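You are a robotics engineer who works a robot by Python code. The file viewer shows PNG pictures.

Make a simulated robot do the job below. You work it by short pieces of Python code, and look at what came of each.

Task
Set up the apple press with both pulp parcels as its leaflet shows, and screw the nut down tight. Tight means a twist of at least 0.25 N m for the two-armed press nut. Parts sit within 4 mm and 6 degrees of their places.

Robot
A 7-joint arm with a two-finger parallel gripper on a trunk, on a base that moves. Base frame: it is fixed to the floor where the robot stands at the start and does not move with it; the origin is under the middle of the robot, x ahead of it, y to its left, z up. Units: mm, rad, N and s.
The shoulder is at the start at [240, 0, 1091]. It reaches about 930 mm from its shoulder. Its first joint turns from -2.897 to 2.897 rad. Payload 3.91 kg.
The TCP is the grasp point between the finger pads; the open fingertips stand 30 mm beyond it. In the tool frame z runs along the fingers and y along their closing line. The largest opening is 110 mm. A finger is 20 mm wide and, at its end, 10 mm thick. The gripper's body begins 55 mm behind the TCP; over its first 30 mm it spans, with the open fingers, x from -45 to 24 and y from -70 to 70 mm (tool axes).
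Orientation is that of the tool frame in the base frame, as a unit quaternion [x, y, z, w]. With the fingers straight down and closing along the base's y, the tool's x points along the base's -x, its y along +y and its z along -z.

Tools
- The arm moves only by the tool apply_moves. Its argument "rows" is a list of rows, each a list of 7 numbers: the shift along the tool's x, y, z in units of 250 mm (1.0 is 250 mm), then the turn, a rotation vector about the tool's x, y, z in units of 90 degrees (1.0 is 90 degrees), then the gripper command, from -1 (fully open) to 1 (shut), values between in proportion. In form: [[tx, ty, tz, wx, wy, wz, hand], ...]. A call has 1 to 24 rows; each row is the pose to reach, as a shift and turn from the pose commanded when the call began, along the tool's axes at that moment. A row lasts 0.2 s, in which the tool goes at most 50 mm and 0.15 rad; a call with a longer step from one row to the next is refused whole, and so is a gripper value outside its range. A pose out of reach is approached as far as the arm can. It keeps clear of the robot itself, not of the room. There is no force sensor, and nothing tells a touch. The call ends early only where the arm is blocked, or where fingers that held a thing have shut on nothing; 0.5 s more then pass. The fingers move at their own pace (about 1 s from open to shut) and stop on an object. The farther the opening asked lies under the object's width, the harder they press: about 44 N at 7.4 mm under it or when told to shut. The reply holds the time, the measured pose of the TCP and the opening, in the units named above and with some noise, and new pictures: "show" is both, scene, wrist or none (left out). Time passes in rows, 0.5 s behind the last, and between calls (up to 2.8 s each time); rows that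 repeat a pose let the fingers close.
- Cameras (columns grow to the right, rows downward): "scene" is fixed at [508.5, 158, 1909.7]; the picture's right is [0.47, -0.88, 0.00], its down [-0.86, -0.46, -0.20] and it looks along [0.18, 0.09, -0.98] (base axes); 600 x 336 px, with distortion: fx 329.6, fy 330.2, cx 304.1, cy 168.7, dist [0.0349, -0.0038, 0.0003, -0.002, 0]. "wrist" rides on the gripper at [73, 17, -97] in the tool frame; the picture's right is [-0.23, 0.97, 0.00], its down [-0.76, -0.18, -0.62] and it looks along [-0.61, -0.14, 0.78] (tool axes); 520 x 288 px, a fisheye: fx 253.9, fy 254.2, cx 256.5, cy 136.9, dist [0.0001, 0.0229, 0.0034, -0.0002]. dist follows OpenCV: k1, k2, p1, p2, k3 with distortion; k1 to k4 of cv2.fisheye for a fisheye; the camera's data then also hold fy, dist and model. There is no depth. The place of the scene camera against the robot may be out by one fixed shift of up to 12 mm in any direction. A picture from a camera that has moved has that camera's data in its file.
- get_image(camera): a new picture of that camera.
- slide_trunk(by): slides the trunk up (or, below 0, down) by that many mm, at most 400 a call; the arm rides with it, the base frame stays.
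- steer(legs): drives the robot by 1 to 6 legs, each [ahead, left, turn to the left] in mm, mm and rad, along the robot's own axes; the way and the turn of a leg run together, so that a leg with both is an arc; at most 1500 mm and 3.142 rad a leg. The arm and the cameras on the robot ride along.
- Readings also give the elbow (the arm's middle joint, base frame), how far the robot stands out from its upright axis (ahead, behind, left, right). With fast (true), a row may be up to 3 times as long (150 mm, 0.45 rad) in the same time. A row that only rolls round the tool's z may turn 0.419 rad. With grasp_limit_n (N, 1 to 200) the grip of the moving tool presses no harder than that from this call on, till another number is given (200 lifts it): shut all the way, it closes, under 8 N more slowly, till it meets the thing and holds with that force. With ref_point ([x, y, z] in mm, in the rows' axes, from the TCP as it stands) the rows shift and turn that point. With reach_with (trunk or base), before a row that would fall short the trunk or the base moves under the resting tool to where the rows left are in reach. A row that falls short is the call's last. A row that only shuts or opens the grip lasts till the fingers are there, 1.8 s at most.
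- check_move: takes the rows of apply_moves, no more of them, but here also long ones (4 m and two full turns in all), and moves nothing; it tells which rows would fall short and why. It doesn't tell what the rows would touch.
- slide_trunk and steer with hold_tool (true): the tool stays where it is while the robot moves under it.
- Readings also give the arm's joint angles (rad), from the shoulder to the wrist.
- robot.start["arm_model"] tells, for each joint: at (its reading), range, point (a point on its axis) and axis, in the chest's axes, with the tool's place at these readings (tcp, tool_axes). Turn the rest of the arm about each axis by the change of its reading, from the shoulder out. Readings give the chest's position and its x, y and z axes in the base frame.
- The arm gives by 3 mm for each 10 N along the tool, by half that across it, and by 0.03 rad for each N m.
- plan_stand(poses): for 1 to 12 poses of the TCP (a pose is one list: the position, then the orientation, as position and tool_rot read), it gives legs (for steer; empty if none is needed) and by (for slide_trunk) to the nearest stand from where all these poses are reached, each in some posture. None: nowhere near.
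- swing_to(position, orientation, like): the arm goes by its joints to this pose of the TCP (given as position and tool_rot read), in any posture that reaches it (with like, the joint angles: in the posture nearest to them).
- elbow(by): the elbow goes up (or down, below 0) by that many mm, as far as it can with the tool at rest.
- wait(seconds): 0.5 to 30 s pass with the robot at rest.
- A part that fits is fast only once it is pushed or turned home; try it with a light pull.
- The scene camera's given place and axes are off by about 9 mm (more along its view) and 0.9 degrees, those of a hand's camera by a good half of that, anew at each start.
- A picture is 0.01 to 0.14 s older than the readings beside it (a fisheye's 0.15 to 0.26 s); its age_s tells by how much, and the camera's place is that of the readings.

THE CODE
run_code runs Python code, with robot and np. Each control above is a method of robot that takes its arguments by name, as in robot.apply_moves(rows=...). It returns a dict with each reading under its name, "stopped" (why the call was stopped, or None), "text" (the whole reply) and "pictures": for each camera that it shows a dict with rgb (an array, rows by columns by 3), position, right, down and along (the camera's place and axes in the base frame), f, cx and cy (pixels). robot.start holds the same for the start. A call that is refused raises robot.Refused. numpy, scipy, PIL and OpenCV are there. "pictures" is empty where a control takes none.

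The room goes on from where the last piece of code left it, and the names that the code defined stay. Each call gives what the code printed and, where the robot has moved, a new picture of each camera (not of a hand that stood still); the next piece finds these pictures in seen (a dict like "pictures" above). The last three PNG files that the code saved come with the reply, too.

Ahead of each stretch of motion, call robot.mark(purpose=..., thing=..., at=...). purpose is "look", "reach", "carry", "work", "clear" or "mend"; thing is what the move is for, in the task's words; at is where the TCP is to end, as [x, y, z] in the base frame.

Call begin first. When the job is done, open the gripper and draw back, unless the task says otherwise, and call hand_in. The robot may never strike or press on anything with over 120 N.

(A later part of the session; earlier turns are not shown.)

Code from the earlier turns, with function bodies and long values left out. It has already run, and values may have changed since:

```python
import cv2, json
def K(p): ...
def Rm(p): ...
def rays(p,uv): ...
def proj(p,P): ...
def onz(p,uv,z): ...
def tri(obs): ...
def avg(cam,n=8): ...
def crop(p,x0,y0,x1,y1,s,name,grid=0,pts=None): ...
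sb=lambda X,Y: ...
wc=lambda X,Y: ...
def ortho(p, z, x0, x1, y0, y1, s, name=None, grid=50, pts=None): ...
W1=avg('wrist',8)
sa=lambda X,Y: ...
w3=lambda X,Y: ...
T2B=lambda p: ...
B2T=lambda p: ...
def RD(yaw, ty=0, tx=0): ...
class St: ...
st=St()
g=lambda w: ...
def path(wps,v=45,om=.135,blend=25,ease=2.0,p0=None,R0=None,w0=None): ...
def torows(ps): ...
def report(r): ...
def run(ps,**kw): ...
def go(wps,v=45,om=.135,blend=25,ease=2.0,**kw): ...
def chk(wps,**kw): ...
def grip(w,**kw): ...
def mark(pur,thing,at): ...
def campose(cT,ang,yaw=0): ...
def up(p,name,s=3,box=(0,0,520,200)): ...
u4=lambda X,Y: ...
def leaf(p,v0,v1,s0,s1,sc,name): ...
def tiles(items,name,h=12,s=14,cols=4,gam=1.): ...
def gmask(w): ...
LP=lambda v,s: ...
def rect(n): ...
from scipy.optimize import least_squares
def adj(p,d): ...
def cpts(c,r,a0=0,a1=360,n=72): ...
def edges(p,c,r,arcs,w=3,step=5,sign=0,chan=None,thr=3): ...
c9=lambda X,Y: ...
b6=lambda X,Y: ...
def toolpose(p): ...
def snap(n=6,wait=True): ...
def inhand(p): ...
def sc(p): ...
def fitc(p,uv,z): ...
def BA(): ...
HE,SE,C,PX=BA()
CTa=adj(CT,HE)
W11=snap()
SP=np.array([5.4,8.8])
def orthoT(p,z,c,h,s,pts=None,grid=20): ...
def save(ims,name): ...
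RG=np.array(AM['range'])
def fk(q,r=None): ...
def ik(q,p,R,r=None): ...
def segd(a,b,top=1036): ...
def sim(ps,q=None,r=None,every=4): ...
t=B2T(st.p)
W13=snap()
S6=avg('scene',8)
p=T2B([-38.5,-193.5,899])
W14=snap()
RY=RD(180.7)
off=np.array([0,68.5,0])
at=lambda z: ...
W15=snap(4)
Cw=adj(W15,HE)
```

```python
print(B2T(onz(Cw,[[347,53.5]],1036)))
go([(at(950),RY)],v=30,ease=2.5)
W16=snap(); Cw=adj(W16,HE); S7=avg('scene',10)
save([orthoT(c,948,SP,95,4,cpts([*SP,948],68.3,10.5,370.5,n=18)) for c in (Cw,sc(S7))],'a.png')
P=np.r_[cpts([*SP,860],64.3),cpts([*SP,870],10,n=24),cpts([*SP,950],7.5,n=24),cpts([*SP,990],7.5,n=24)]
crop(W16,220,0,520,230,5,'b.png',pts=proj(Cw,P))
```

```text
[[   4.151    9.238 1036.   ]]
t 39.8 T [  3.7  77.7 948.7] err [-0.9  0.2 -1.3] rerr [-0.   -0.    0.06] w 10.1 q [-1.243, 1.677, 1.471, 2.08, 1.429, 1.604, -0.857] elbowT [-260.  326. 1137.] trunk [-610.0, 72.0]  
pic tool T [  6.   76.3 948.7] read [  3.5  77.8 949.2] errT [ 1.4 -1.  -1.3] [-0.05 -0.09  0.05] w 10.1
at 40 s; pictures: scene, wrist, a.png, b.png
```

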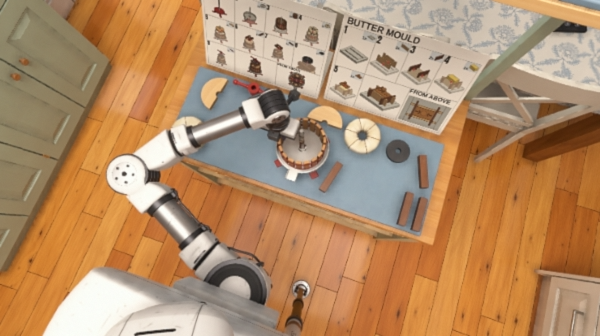

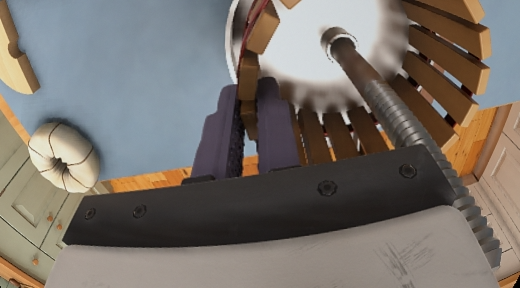

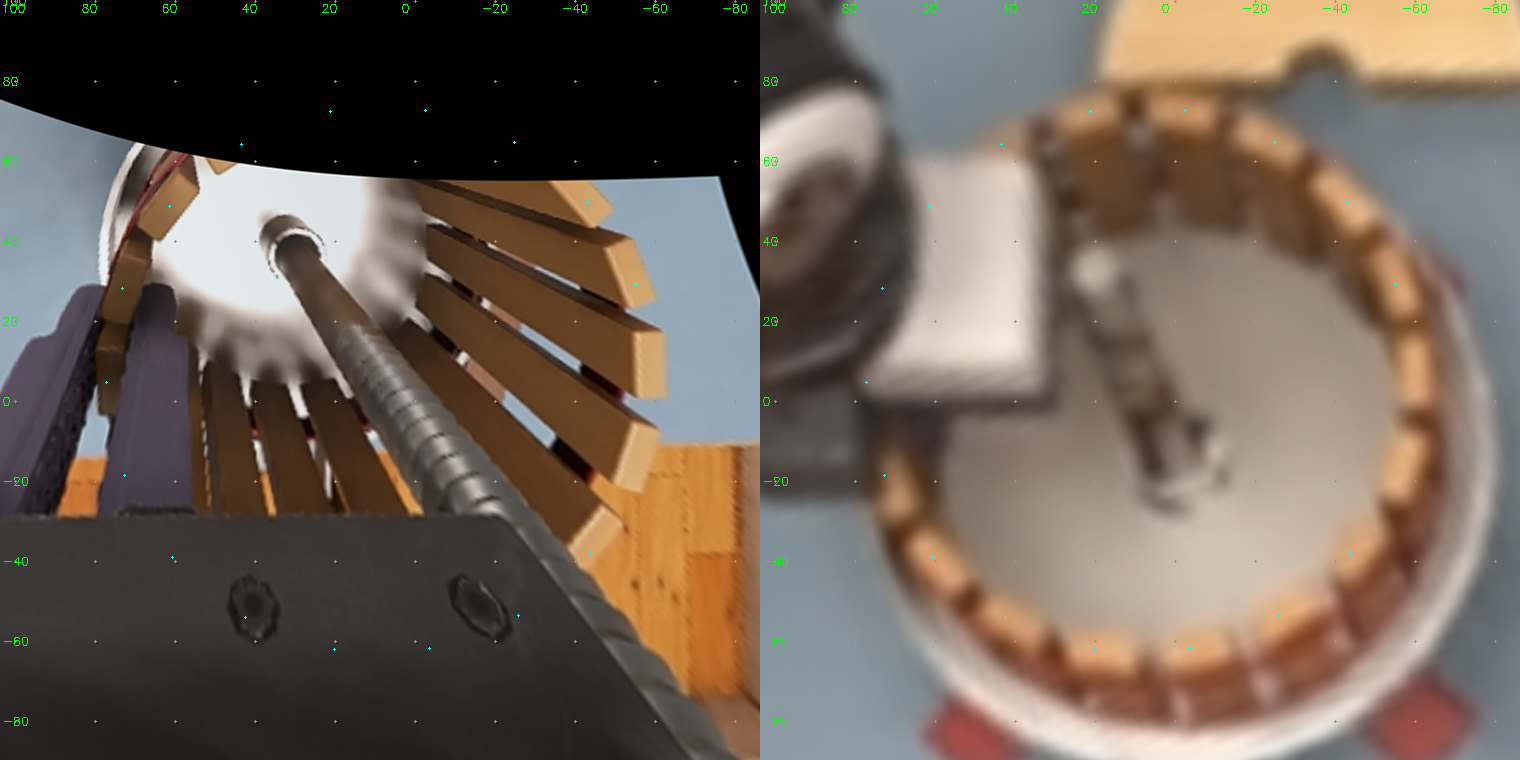

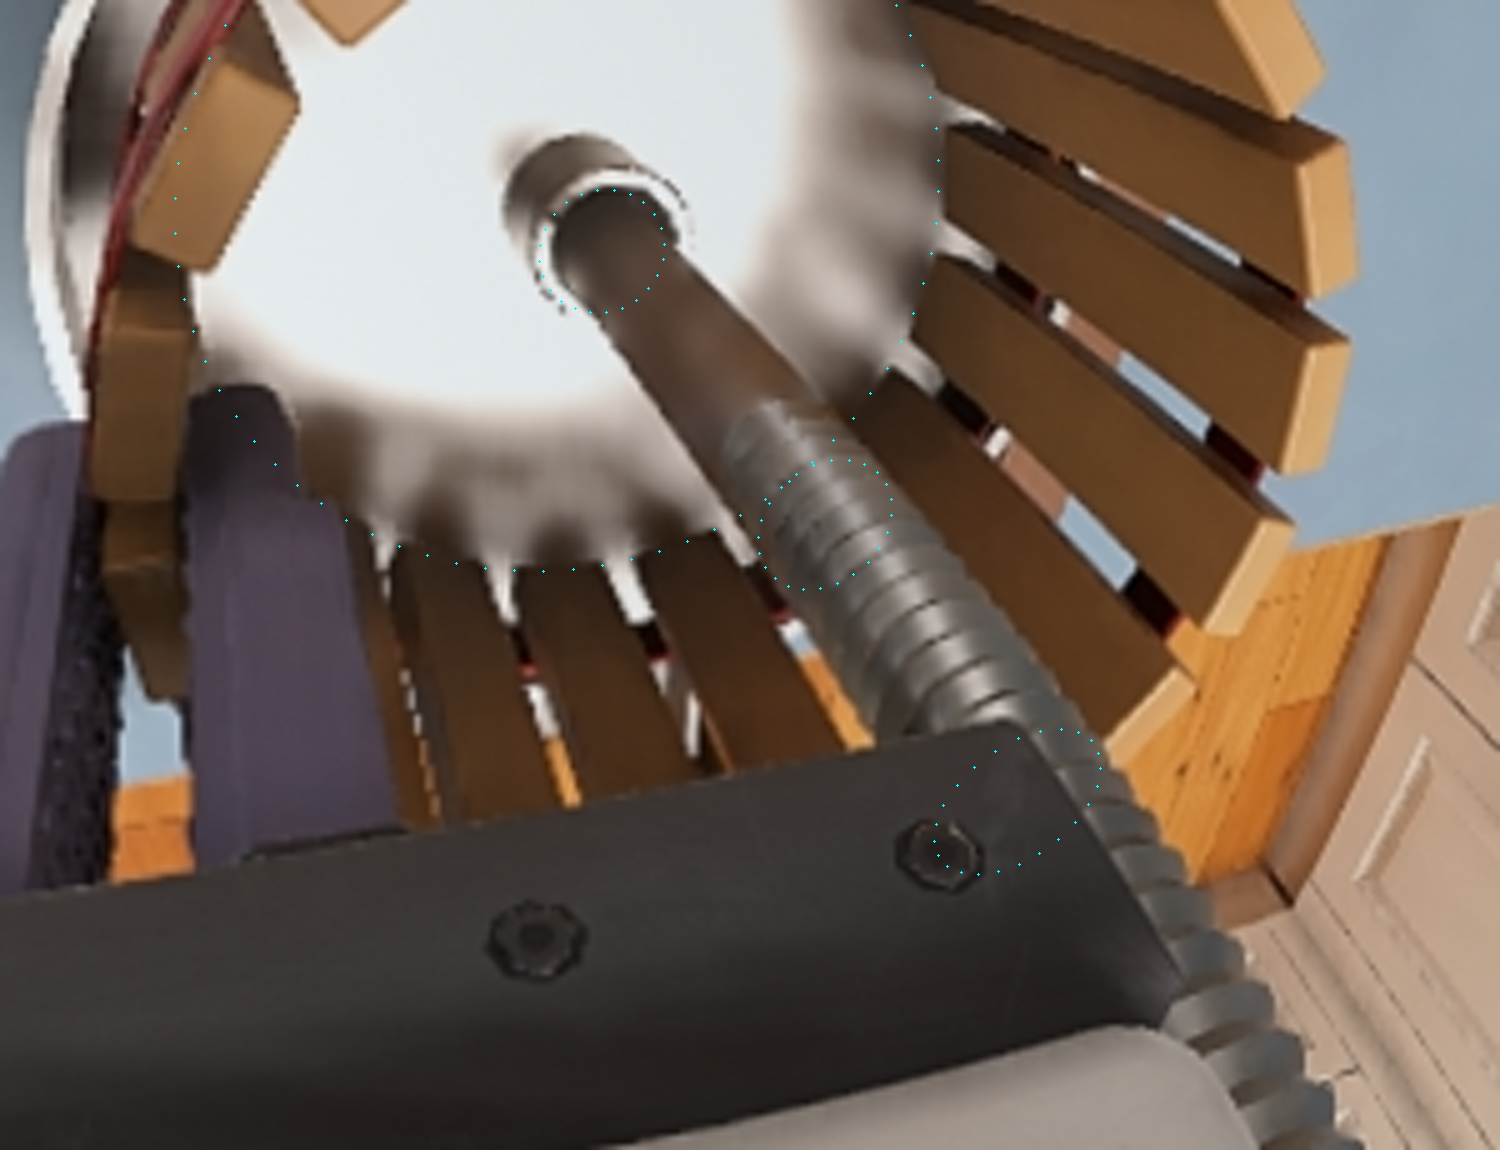

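```python
go([(at(942.5),RY)],v=10,ease=1)
mark("clear","basket",at(942.5))
grip(28)
W17=snap(); S8=avg('scene',10)
def zoom(p,c,h,s):
    u,v=[int(round(a)) for a in c]; im=cv2.copyMakeBorder(p['rgb'],h,h,h,h,cv2.BORDER_CONSTANT)[v:v+2*h,u:u+2*h]; return cv2.resize(im,None,fx=s,fy=s,interpolation=cv2.INTER_CUBIC)
save([zoom(W17,(62,158),48,6),zoom(W15,(107,101),36,8),zoom(W1,(273,127),36,8)],'a.png')
save([orthoT(c,940,SP,95,4,cpts([*SP,940],68.3,10.5,370.5,n=18)) for c in (adj(W17,HE),sc(S8))],'b.png')
```

```text
t 41.0 T [  5.4  78.4 942.6] err [0.7 1.2 0.1] rerr [-0.   -0.    0.06] w 10.1 q [-1.243, 1.672, 1.484, 2.077, 1.44, 1.597, -0.853] elbowT [-258.  324. 1133.] trunk [-610.0, 72.0]  
t 41.8 T [  4.3  77.8 942. ] err [-0.3  0.4 -0.5] rerr [-0.   -0.    0.06] w 28.5 q [-1.243, 1.67, 1.485, 2.077, 1.442, 1.595, -0.853] elbowT [-258.  324. 1133.] trunk [-610.0, 72.0]  
pic tool T [  6.6  77.4 942.9] read [  4.3  77.8 942. ] errT [2.  0.1 0.4] [-0.17 -0.11 -0.1 ] w 28.5
at 42 s; pictures: scene, wrist, a.png, b.png
```

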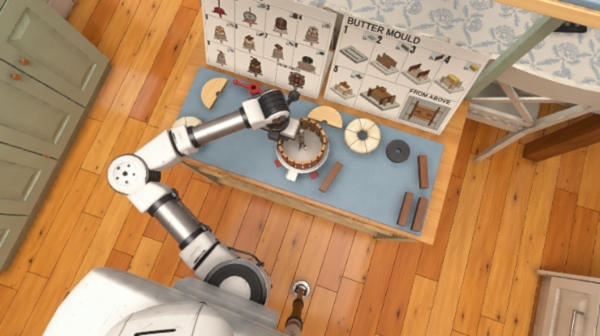

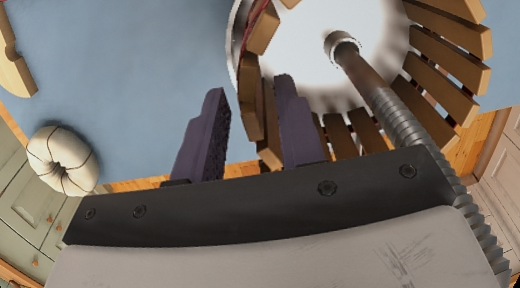

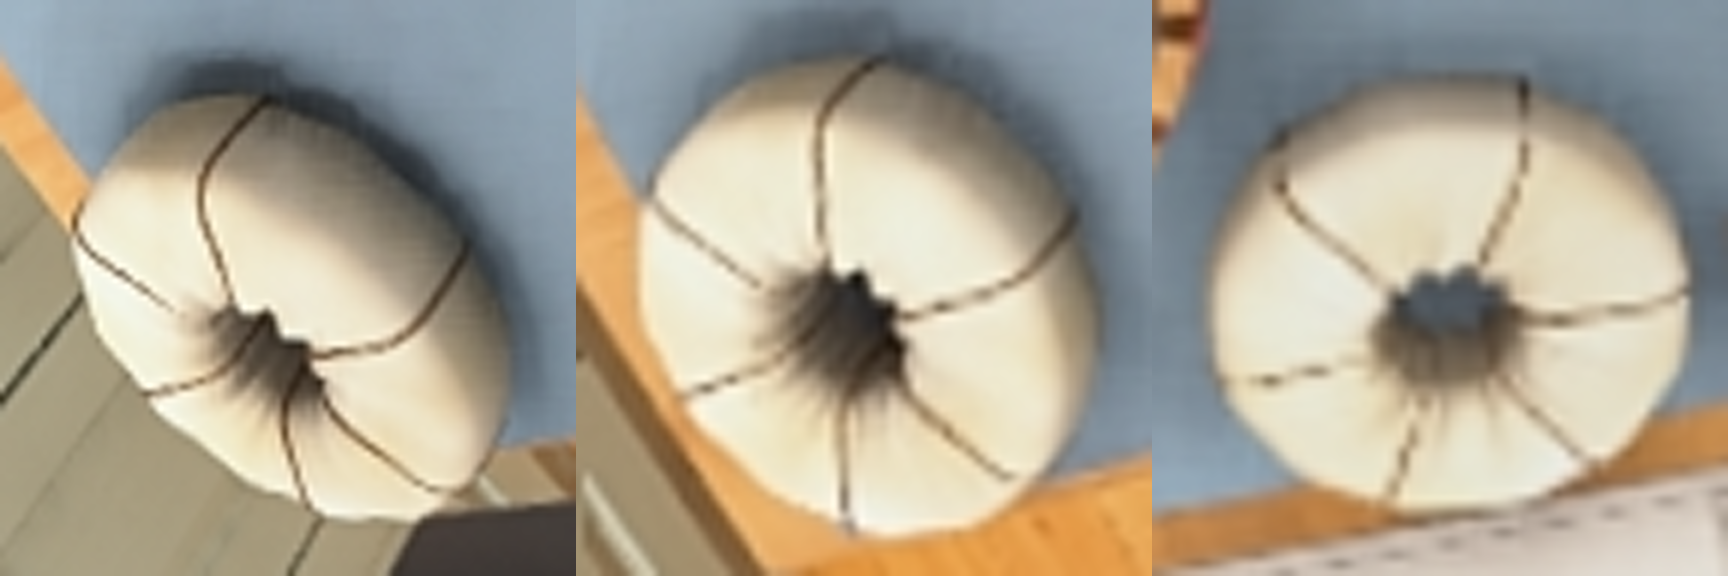

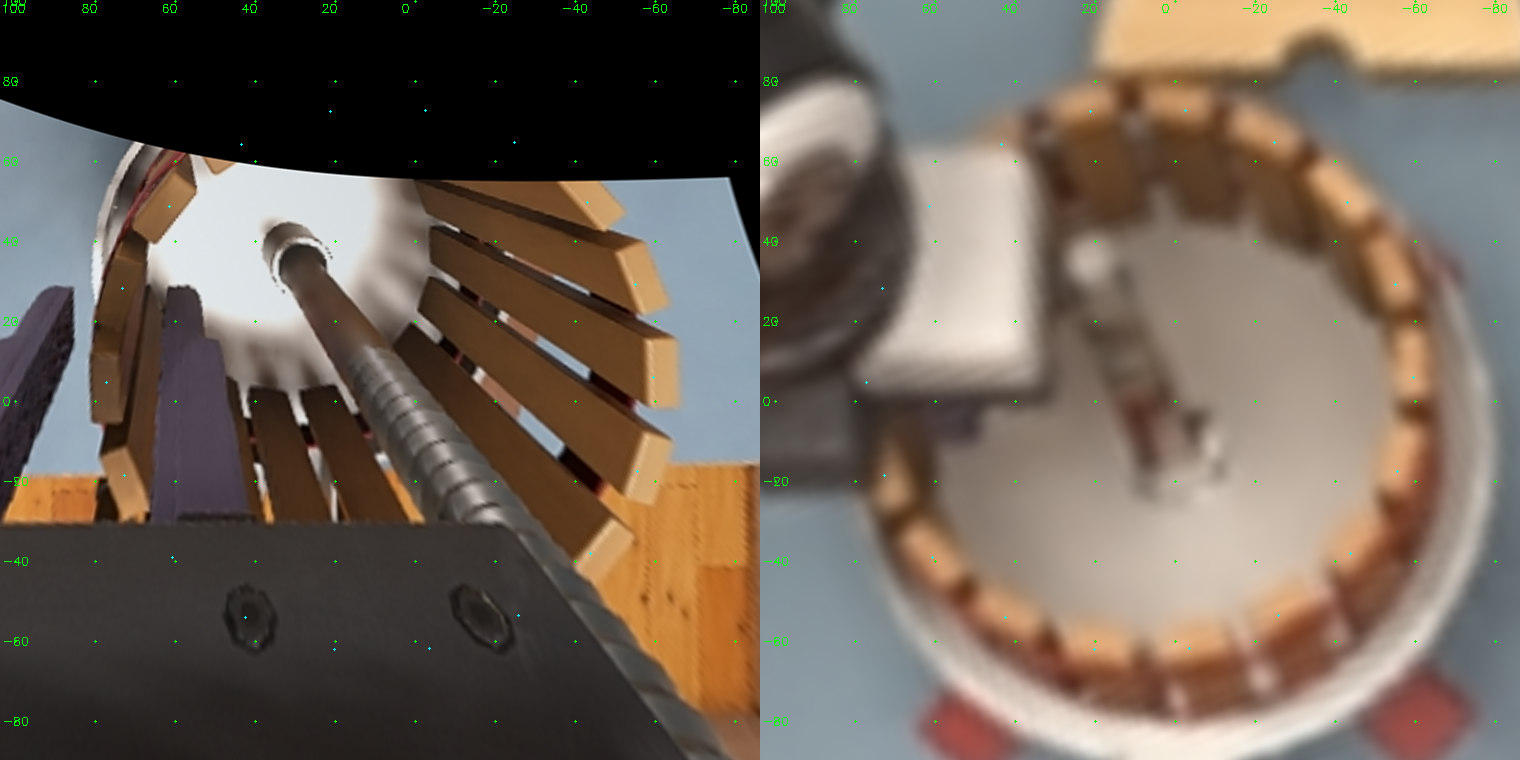

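```python
z17=lambda X,Y:np.array([62-48+X/6-.5,158-48+Y/6-.5]); z15=lambda X,Y:np.array([107-36+(X-576)/8-.5,101-36+Y/8-.5]); z1=lambda X,Y:np.array([273-36+(X-1152)/8-.5,127-36+Y/8-.5])
C17=adj(W17,HE); C15=adj(W15,HE)
def tor(x,n=2.8,na=120,nb=60):
    cu,cv,Ro,Ri,H=x; b=np.linspace(0,2*np.pi,nb,endpoint=False); a=np.linspace(0,2*np.pi,na,endpoint=False)
    r=(Ro+Ri)/2+(Ro-Ri)/2*np.sign(np.cos(b))*np.abs(np.cos(b))**(2/n); z=809+H/2+H/2*np.sign(np.sin(b))*np.abs(np.sin(b))**(2/n)
    return T2B(np.stack([(cu+np.outer(np.cos(a),r)).ravel(),(cv+np.outer(np.sin(a),r)).ravel(),np.tile(z,na)],1))
sil=[(C17,[z17(*a) for a in [(100,170),(150,115),(215,93),(330,122),(410,180),(490,290),(511,380),(490,465),(400,521),(240,472),(180,420),(105,345),(78,270)]]),
(C15,[z15(*a) for a in [(700,132),(780,75),(850,55),(960,95),(1040,165),(1095,280),(1090,390),(1050,465),(960,528),(890,540),(770,490),(700,425),(650,330),(640,250)]])]
c1=B2T(onz(C['S'],[sb(142,344)],828))[0]; c2=B2T(onz(C['S'],[sb(1012,353)],828))[0]; print(c1,c2)
sil.append((C['S'],list(edges(C['S'],c1,60,[(-170,60)],w=2,step=15,chan=(-1,-1,0)))))
def f(x,n):
    r=[]
    for c,uv in sil:
        h=cv2.convexHull(proj(c,tor([x[0],x[1],x[2],17,x[3]],n)).astype(np.float32)); r+=[cv2.pointPolygonTest(h,(float(a),float(b)),True) for a,b in uv]
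    return r
for n in (2,3,4):
    s=least_squares(f,[*c1[:2],60,38],args=(n,),diff_step=3e-3); print(n,s.x,np.std(s.fun))
e=edges(C['S'],c2,60,[(-170,60)],w=2,step=10,chan=(-1,-1,0)); print(fitc(C['S'],e,830))
save([orthoT(C['S'],828,c2,70,5,np.r_[cpts(c2,60),cpts(c2,17,n=24)]),orthoT(C['W1'],828,c2,70,5,np.r_[cpts(c2,60),cpts(c2,17,n=24)])],'a.png')
# finger profile: side face x=+10
def onx(p,uv,x):
    d=rays(p,uv); return p['position']+d*((x-p['position'][0])/d[:,0])[:,None]
print(onx(CTa,[w3(*a) for a in [(858,222),(890,215),(910,220),(925,250),(933,281),(962,285),(990,352),(1035,470),(907,492)]],10))
```

```text
[-72.176 388.954 828.   ] [ 125.617 -163.802  828.   ]
2 [-73.172 383.821  61.36   42.833] 1.2697289555408446
3 [-74.024 385.991  60.546  38.807] 1.0842655317836658
4 [-74.482 387.149  60.159  36.631] 1.058378235254324
(array([ 125.666, -163.686,   60.407]), np.float64(0.5421981056916005))
[[ 10.     21.879  28.734]
 [ 10.     27.965  29.157]
 [ 10.     31.139  25.466]
 [ 10.     31.646  12.947]
 [ 10.     31.02    2.356]
 [ 10.     35.054  -0.38 ]
 [ 10.     34.973 -18.603]
 [ 10.     34.775 -41.539]
 [ 10.     20.402 -41.241]]
at 42 s; pictures: a.png
```

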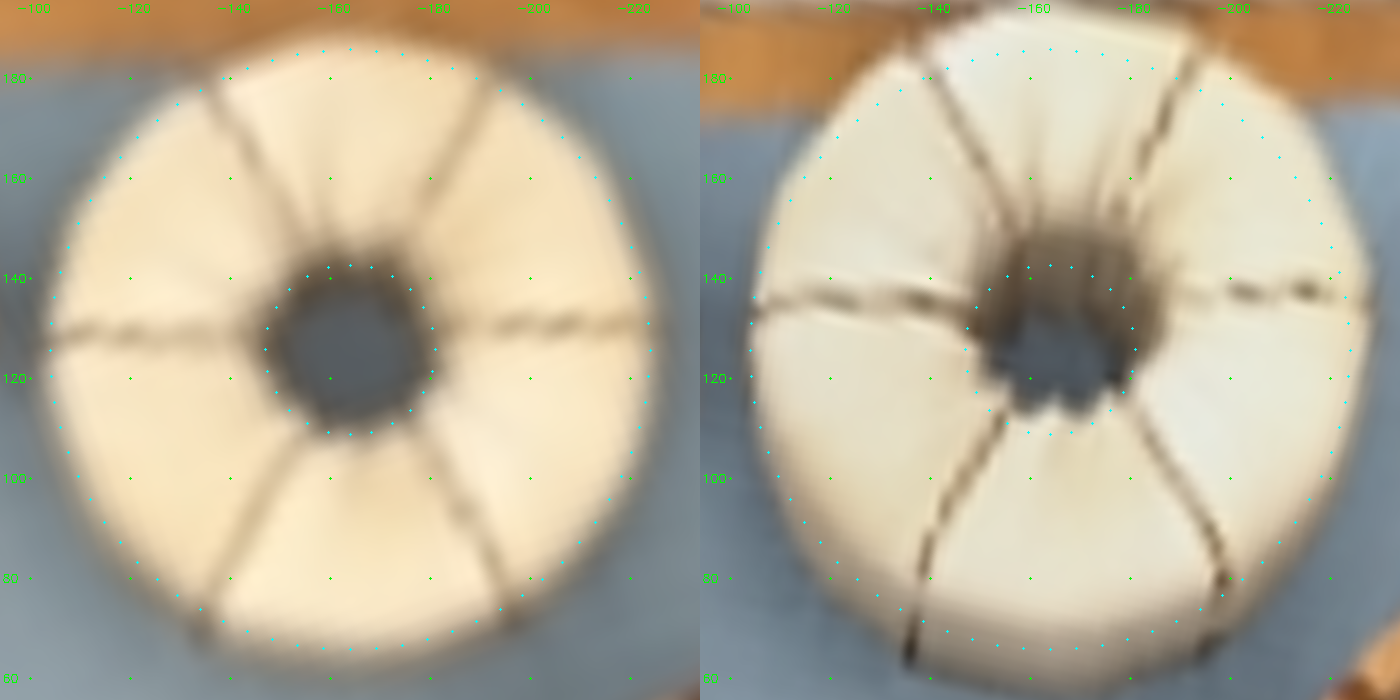

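```python
t=B2T(st.p); p=T2B([-73-47,387,890])
wps=[(T2B([t[0],t[1],1000]),None,28),(T2B([-20,150,1000]),RD(180),50),(T2B([-120,387,935]),RD(180),110),(p,RD(180),110)]
chk(wps)
mark("reach","pulp parcel",p)
go(wps,blend=28)
W18=snap(); Cw=adj(W18,HE)
crop(W18,100,0,420,180,4,'a.png',20,pts=proj(Cw,np.r_[cpts([-73.5,387,828],60.3),cpts([-73.5,387,828],16,n=24)]))
```

```text
12 rows: every row is in reach
t 45.2 T [-119.6  384.3  889.9] err [ 0.8 -2.6 -0.1] rerr [-0.01  0.11 -0.05] w 110.5 q [-1.864, 1.511, 1.534, 1.868, 1.618, 1.625, 0.0] elbowT [-481.  353. 1078.] trunk [-610.0, 72.0]  
pic tool T [-119.   385.3  889.1] read [-119.5  384.   890.1] errT [ 1.  -1.7 -0.9] [-0.01 -0.01  0.03] w 110.5
at 46 s; pictures: scene, wrist, a.png
```

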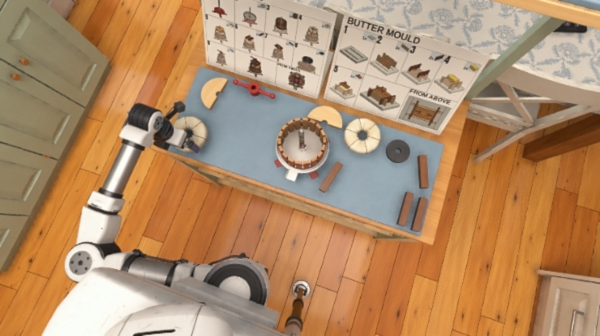

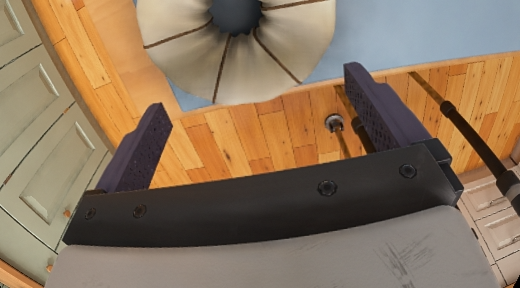

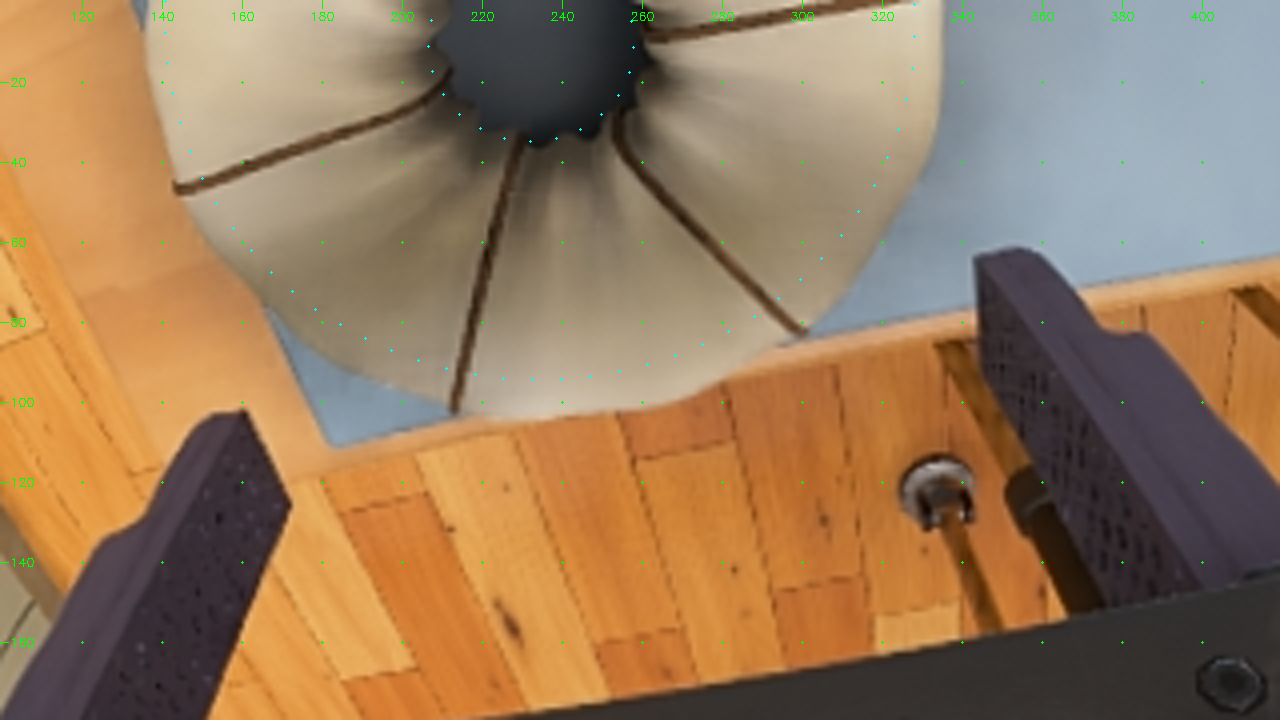

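```python
p=T2B([-73.5-35,386,852])
mark("reach","pulp parcel",p)
go([(T2B([-73.5-44,386,853]),None),(p,None)],v=16,blend=8,ease=1)
W19=snap(4)
grip(96)
W20=snap(4)
save([zoom(W19,(250,80),125,3),zoom(W20,(250,80),125,3)],'a.png')
```

```text
t 46.9 T [-107.1  386.   851.8] err [ 1.3  0.2 -0.2] rerr [-0.01  0.11 -0.05] w 110.5 q [-1.831, 1.47, 1.595, 1.833, 1.674, 1.576, -0.002] elbowT [-469.  350. 1060.] trunk [-610.0, 72.0]  
pic tool T [-107.4  384.7  852.4] read [-107.2  386.   851.8] errT [ 1.1 -1.3  0.4] [-0.06 -0.07  0.04] w 110.5
t 48.1 T [-107.1  386.   851.9] err [ 1.3  0.2 -0.1] rerr [ 0.11  0.01 -0.05] w 109.1 q [-1.833, 1.47, 1.595, 1.834, 1.676, 1.574, -0.002] elbowT [-469.  350. 1060.] trunk [-610.0, 72.0]  
pic tool T [-107.2  384.7  852.4] read [-107.1  386.   851.9] errT [ 1.3 -1.3  0.4] [-0.03 -0.1   0.01] w 109.1
at 49 s; pictures: scene, wrist, a.png
```

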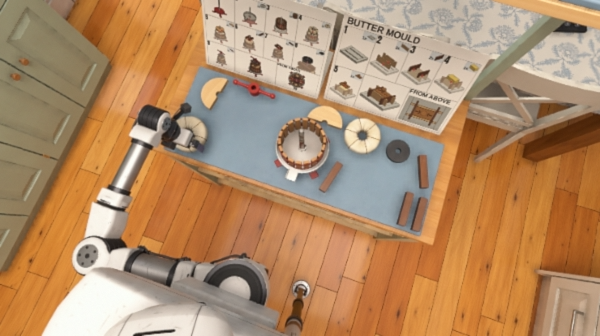

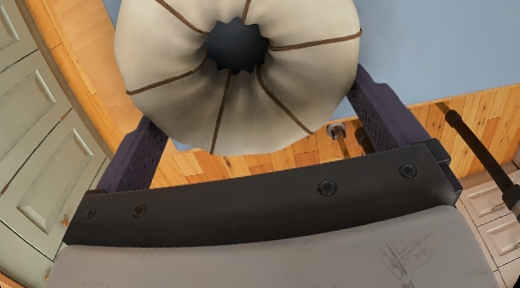

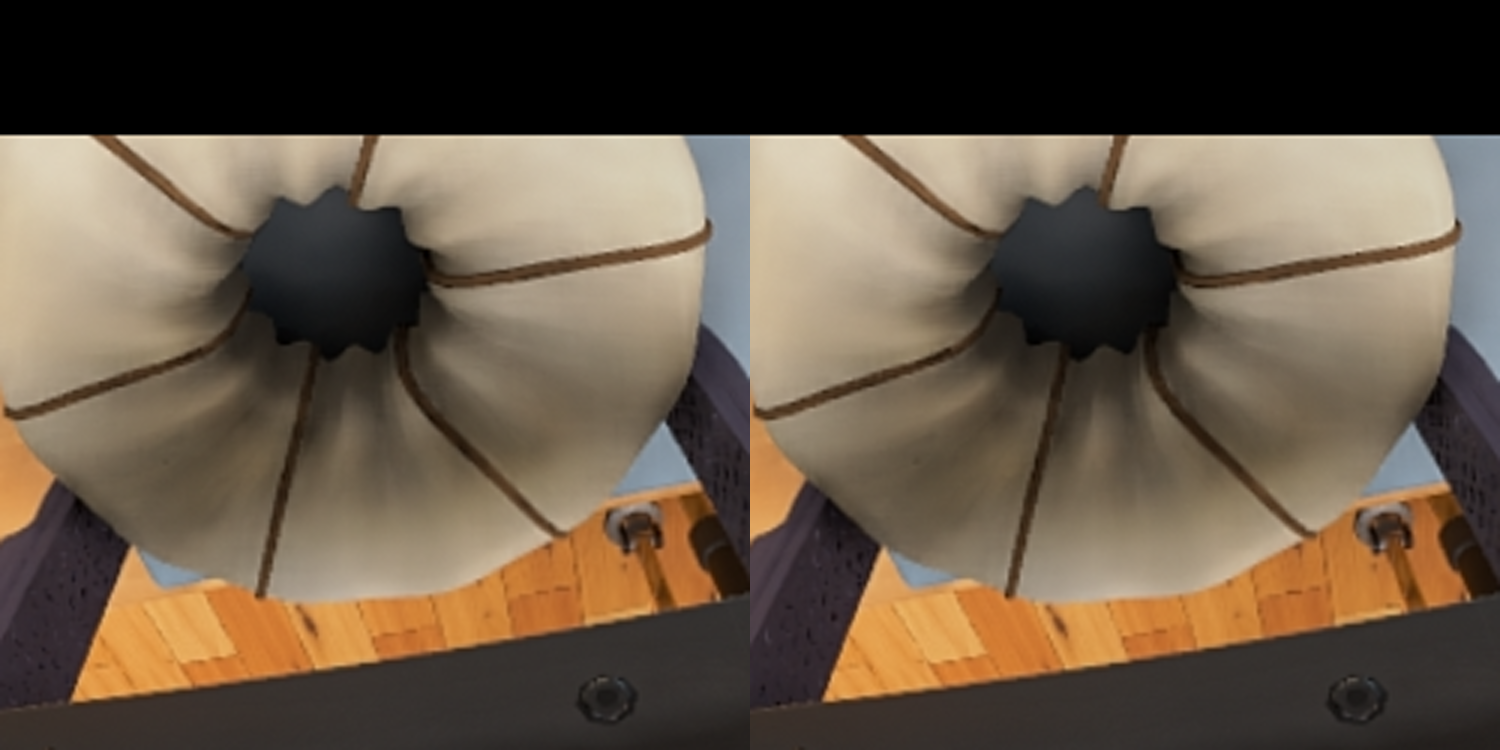

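```python
def shift(a,b,box):
    x0,y0,x1,y1=box; A=cv2.cvtColor(a['rgb'],cv2.COLOR_RGB2GRAY).astype(np.float32); B=cv2.cvtColor(b['rgb'],cv2.COLOR_RGB2GRAY).astype(np.float32); m=min(15,y0)
    res=cv2.matchTemplate(B[y0-m:y1+m,x0-m:x1+m],A[y0:y1,x0:x1],cv2.TM_CCOEFF_NORMED); j,i=np.unravel_index(res.argmax(),res.shape)
    if min(i,j)==0 or max(i,j)==2*m: return None
    return np.round([i-m+.5*(res[j,i-1]-res[j,i+1])/(res[j,i-1]-2*res[j,i]+res[j,i+1]),j-m+.5*(res[j-1,i]-res[j+1,i])/(res[j-1,i]-2*res[j,i]+res[j+1,i]),res[j,i]],2)
mark("carry","pulp parcel",T2B([SP[0]-35,SP[1],976]))
go([(st.p+[0,0,14],None)],v=10,ease=1)
W21=snap(4); print(shift(W20,W21,(195,15,280,90)))
robot.wait(seconds=1.5); W22=snap(4); print(shift(W21,W22,(195,15,280,90)))
print(onz(CTa,[[236.5,45.5]],24.5))
```

```text
t 49.6 T [-108.   385.8  865.7] err [ 0.5 -0.1 -0.3] rerr [-0.02  0.23 -0.05] w 109.1 q [-1.831, 1.489, 1.576, 1.836, 1.653, 1.592, -0.005] elbowT [-466.  352. 1068.] trunk [-610.0, 72.0]  
pic tool T [-107.8  385.1  865. ] read [-108.1  385.8  865.6] errT [ 0.7 -0.9 -1. ] [0.13 0.26 0.05] w 109.1
[-0.02 -0.1   0.99]
pic tool T [-107.8  385.1  865. ] read [-108.1  385.9  865.5] errT [ 0.7 -0.9 -1. ] [0.12 0.26 0.06] w 109.1
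[ 0.01 -0.02  1.  ]
[[33.017  0.397 24.5  ]]
at 52 s; pictures: scene, wrist
```

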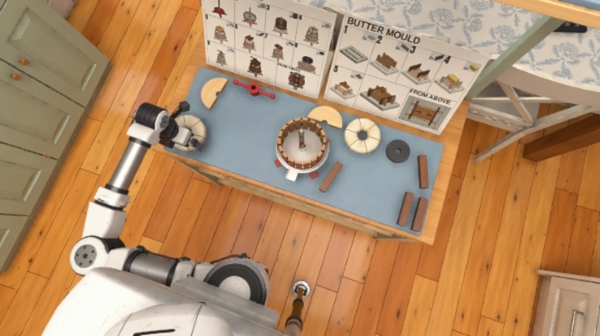

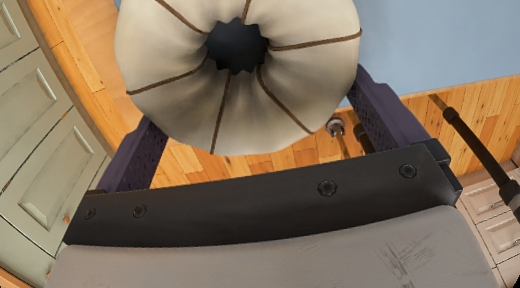

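```python
SP=np.array([5.0,8.8]); RY=RD(180); off=np.array([33,.4,0]); at=lambda z:T2B([*SP,z])-RY.apply(off)
print(onz(CTa,[[423,143],[84,196]],-55))
go([(T2B([-100,370,930]),None),(T2B([-50,140,1097]),None),(at(1097),RY),(at(1086),RY)],v=36,blend=16,ease=2.5)
W23=snap(4); Cw=adj(W23,HE); print(shift(W22,W23,(190,80,290,140)))
crop(W23,160,0,320,120,6,'a.png',20,pts=proj(Cw,cpts([*SP,1036],4.5,n=16)))
```

```text
[[ 22.447  54.297 -55.   ]
 [ 22.971 -53.601 -55.   ]]
t 55.8 T [ -26.9   10.6 1085. ] err [ 0.9  1.6 -1. ] rerr [ 0.01 -0.11  0.06] w 109.1 q [-1.19, 1.974, 1.244, 2.068, 1.061, 1.641, -0.963] elbowT [-257.  284. 1249.] trunk [-610.0, 72.0]  
pic tool T [ -28.2   10.  1084.7] read [ -26.9   10.8 1085.3] errT [-0.2  0.8 -1.3] [-0.11 -0.11 -0.05] w 109.1
[-0.06 -0.09  0.95]
at 56 s; pictures: scene, wrist, a.png
```

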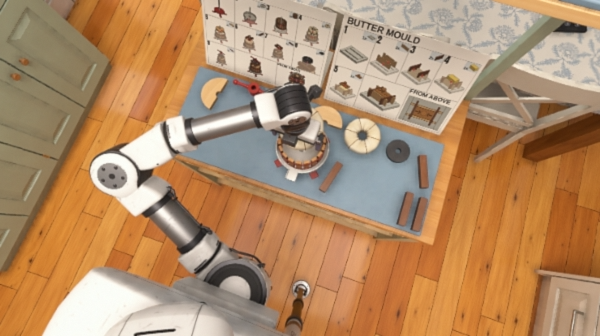

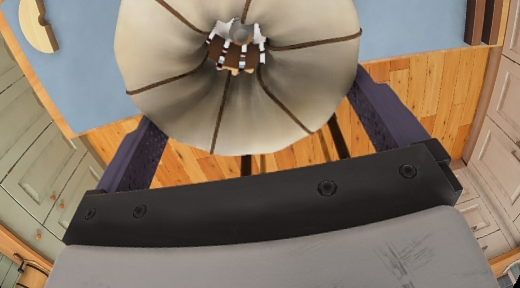

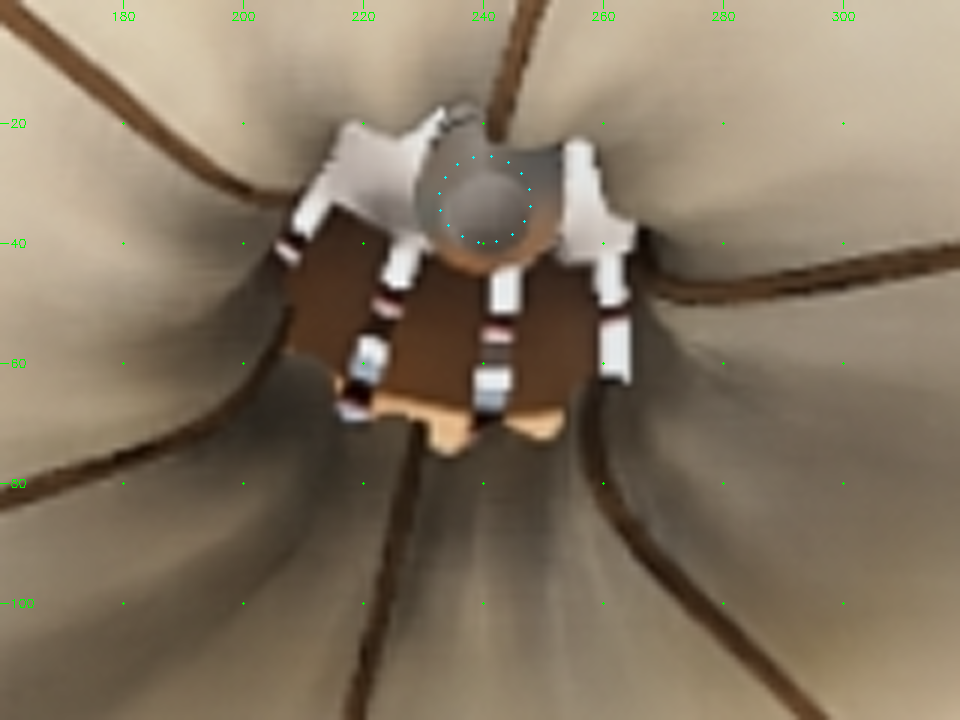

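```python
SPO=[(adj(W11,HE),np.array([411.3,103])),(adj(W15,HE),np.array([347,53.5])),(Cw,np.array([240.7,34.6]))]
go([(at(992),RY)],v=26,ease=2)
W24=snap(4); Cw=adj(W24,HE)
crop(W24,60,0,460,200,3,'a.png',20,pts=proj(Cw,np.r_[cpts([*SP,1036],4.5,n=16),cpts([*SP,941.5],68.3,10.5,370.5,n=18)]))
```

```text
t 58.0 T [-28.3   9.1 991.7] err [-0.3 -0.1 -0.3] rerr [ 0.01 -0.11  0.06] w 109.1 q [-1.18, 1.885, 1.436, 2.185, 1.237, 1.496, -1.016] elbowT [-247.  298. 1212.] trunk [-610.0, 72.0]  
pic tool T [-28.1  11.  991.5] read [-28.3   9.4 991.9] errT [-0.1  1.8 -0.5] [-0.16 -0.04 -0.07] w 109.1
at 58 s; pictures: scene, wrist, a.png
```

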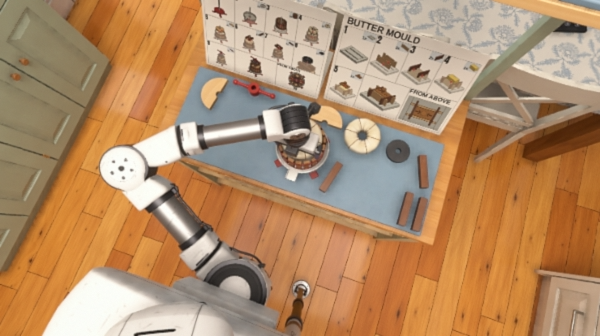

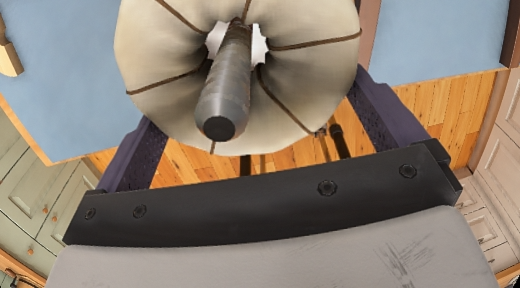

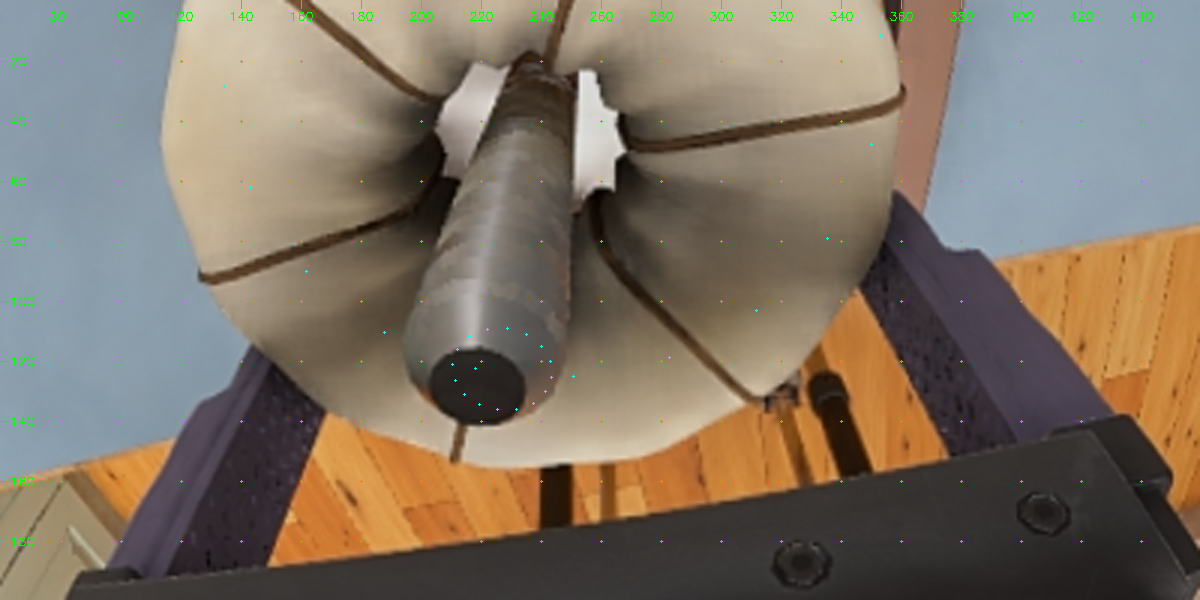

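```python
print(onz(CTa,[[218.5,128.2]],-44.3)); SPO.append((Cw,np.array([218.5,128.2]))); print(B2T(tri(SPO)[0]))
go([(at(978),RY)],v=10,ease=1)
mark("clear","pulp parcel",at(978))
grip(110)
W25=snap(4); S9=avg('scene',8)
save([zoom(W25,(250,100),150,3)[130:830,:],orthoT(sc(S9),941,SP,87.5,4,cpts([*SP,941],68.3,10.5,370.5,n=18))],'a.png')
```

```text
[[ 31.892  -0.488 -44.3  ]]
[   4.815    9.825 1037.283]
t 59.3 T [-28.9   9.1 977.9] err [-0.9 -0.2 -0.1] rerr [-0.11 -0.12  0.06] w 109.1 q [-1.176, 1.871, 1.468, 2.196, 1.267, 1.475, -1.023] elbowT [-244.  301. 1207.] trunk [-610.0, 72.0]  
t 60.1 T [-28.7   9.1 978. ] err [-0.7 -0.2  0. ] rerr [-0.11 -0.12  0.06] w 110.1 q [-1.175, 1.869, 1.468, 2.196, 1.267, 1.475, -1.023] elbowT [-244.  301. 1207.] trunk [-610.0, 72.0]  
pic tool T [-27.6   9.1 977.2] read [-28.9   9.1 977.9] errT [ 0.4 -0.1 -0.8] [-0.07 -0.15 -0.03] w 110.1
at 61 s; pictures: scene, wrist, a.png
```

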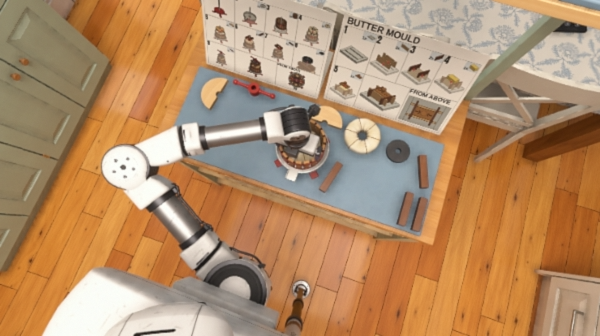

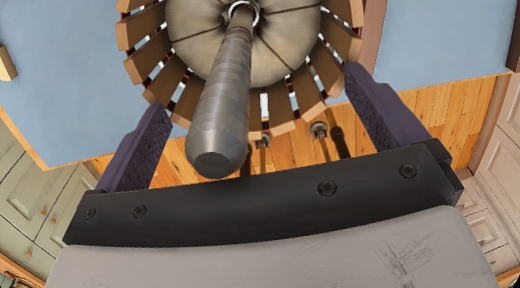

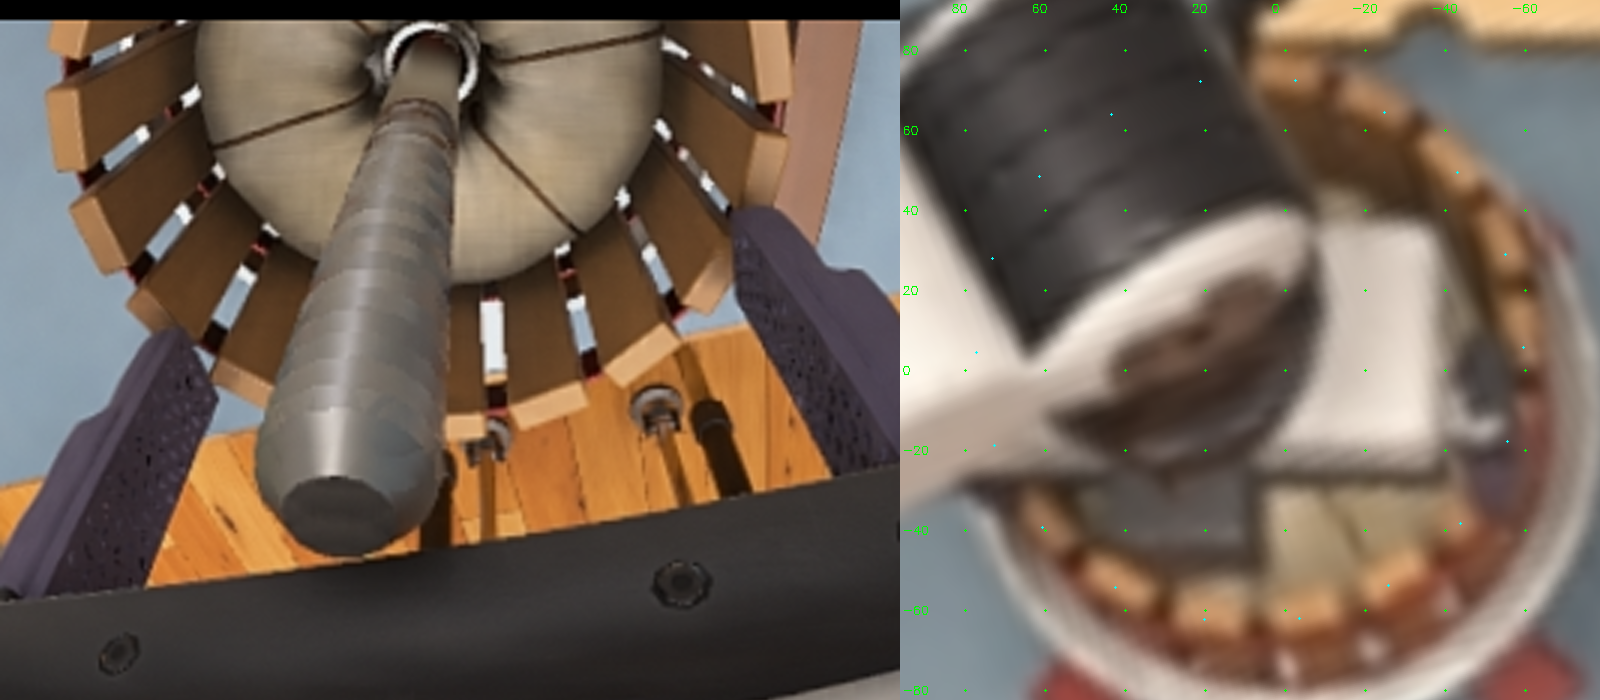

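```python
SP=np.array([4.6,9.4])
def manifold(p,R,r,q0):
    q=ik(q0,p,R,r); out=[]
    for sg in (1,-1):
        qq=q.copy(); prev=None
        for k in range(30):
            x,_,pts,axs=fk(qq,r); J=np.r_[np.cross(axs,x-pts).T/1000,axs.T]; n=np.linalg.svd(J)[2][-1]
            n=n*sg if prev is None else n*np.sign(n@prev); prev=n
            if ((qq+.1*n)>RG[:,1]-.04).any() or ((qq+.1*n)<RG[:,0]+.04).any(): break
            qq=ik(qq+.1*n,p,R,r); pts=fk(qq,r)[2]
            if pts[3][2]<1080: break
            out.append((qq.round(2),B2T(pts[3]).round(),round(min(segd(pts[4],pts[5]),segd(pts[3],pts[4])))))
    out.sort(key=lambda o:o[1][1])
    for o in out[::2]: print(*o)
wps=[(T2B([-60,9,1010]),None),(T2B([-60,-100,1010]),None),(T2B([60,-163.7,960]),None),(T2B([91,-163.7,852]),None)]
q=sim(path(wps),every=2)
r2=dict(st.r); r2['chest position']=list(np.array(st.r['chest position'])+[0,0,65])
print('trunk up'); manifold(T2B([91,-163.7,852]),RD(180),r2,q)
print('board'); manifold(T2B([158,-28,843]),RD(90),r2,q)
```

```text
0 [-35.   9. 985.] q [-1.19  1.88  1.44  2.21  1.25  1.49 -1.03] elb [-250.  300. 1210.] fore 159 hand 40 miss 0.0
2 [ -60.  -28. 1010.] q [-1.14  1.93  1.37  2.26  1.16  1.49 -1.14] elb [-239.  286. 1230.] fore 194 hand 75 miss 0.0
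4 [ -50. -104. 1006.] q [-0.91  1.98  1.43  2.2   1.16  1.45 -1.3 ] elb [-179.  233. 1242.] fore 203 hand 126 miss 0.0
6 [  17. -141.  978.] q [-0.71  1.93  1.58  1.97  1.24  1.43 -1.24] elb [-130.  187. 1223.] fore 171 hand 151 miss 0.0
8 [  68. -164.  931.] q [-0.57  1.85  1.7   1.79  1.32  1.39 -1.18] elb [ -98.  153. 1192.] fore 132 hand 184 miss 0.0
10 [  88. -164.  862.] q [-0.52  1.75  1.81  1.72  1.42  1.31 -1.16] elb [ -84.  143. 1153.] fore 79 hand 192 miss 0.0
11 [  91. -164.  852.] q [-0.51  1.74  1.82  1.71  1.43  1.3  -1.15] elb [ -82.  141. 1148.] fore 72 hand 193 miss 0.0
trunk up
[-0.15  2.09  2.52  1.67  0.88  0.72 -0.93] [ -82.   23. 1314.] 161
[-0.22  2.04  2.42  1.67  1.    0.78 -1.  ] [ -79.   44. 1300.] 153
[-0.28  1.98  2.32  1.67  1.11  0.85 -1.05] [ -75.   65. 1282.] 144
[-0.34  1.91  2.21  1.67  1.22  0.93 -1.1 ] [ -73.   85. 1261.] 132
[-0.4   1.83  2.11  1.67  1.32  1.02 -1.13] [ -72.  104. 1237.] 119
[-0.45  1.75  2.01  1.67  1.42  1.12 -1.15] [ -73.  121. 1209.] 103
[-0.5   1.6   1.86  1.67  1.57  1.28 -1.17] [ -77.  139. 1162.] 77
[-0.53  1.5   1.77  1.67  1.66  1.38 -1.16] [ -82.  146. 1128.] 58
[-0.54  1.4   1.68  1.67  1.76  1.49 -1.15] [ -88.  148. 1094.] 38
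board
[-0.37  2.    2.52  1.48  0.84  0.79  0.99] [ -85.   99. 1284.] 125
[-0.43  1.95  2.42  1.48  0.96  0.85  0.93] [ -87.  119. 1270.] 122
[-0.49  1.9   2.31  1.48  1.08  0.92  0.88] [ -89.  138. 1253.] 118
[-0.55  1.83  2.2   1.48  1.2   0.99  0.83] [ -93.  155. 1233.] 114
[-0.6   1.76  2.09  1.48  1.31  1.08  0.8 ] [ -97.  171. 1210.] 110
[-0.64  1.68  1.99  1.48  1.42  1.17  0.78] [-101.  184. 1184.] 104
[-0.69  1.54  1.83  1.48  1.58  1.31  0.77] [-109.  197. 1142.] 96
[-0.72  1.35  1.62  1.48  1.78  1.5   0.79] [-121.  200. 1081.] 84
[-0.71  1.4   1.68  1.48  1.73  1.45  0.78] [-118.  201. 1096.] 87
at 61 s; pictures: none, as the robot has not moved
```

```python
mark("clear","pulp parcel",at(1043))
z0=st.r['chest position'][2]
r=robot.slide_trunk(by=65); st.r=r; st.q=np.array(r['joint angles']); st.p=st.p+[0,0,65]; report(r); print(r['chest position'][2]-z0)
p=T2B([125.7-47,-163.7,890])
mark("reach","second pulp parcel",p)
go([(T2B([-42,-20,1043]),None),(T2B([-35,-110,1025]),None),(T2B([70,-163.7,940]),None),(p,None)],blend=30)
W26=snap(); Cw=adj(W26,HE); S10=avg('scene',6)
pts=fk(st.q)[2]; print('fore',segd(pts[4],pts[5]),segd(pts[3],pts[4]))
crop(W26,100,0,420,180,4,'a.png',20,pts=proj(Cw,np.r_[cpts([125.7,-163.7,828],60.3),cpts([125.7,-163.7,828],16.5,n=24)]))
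```

```text
t 62.0 T [ -28.6   10.3 1041.9] err [-0.8  1.  -1.1] rerr [-0.11 -0.12  0.06] w 110.1 q [-1.175, 1.864, 1.463, 2.196, 1.269, 1.482, -1.025] elbowT [-246.  300. 1268.] trunk [-675.0, 7.0]  
64.0
t 64.3 T [  80.9 -164.3  888.7] err [ 2.3 -0.2 -1.3] rerr [ 0.01 -0.11  0.06] w 110.1 q [-0.52, 1.688, 1.84, 1.735, 1.496, 1.286, -1.189] elbowT [ -81.  144. 1192.] trunk [-675.0, 7.0]  
pic tool T [  81.7 -164.9  889.9] read [  80.8 -164.1  889.2] errT [ 3.  -1.2 -0.1] [-0.23 -0.09 -0.01] w 110.1
fore 109.11121709545311 134.8915430479419
at 65 s; pictures: scene, wrist, a.png
```

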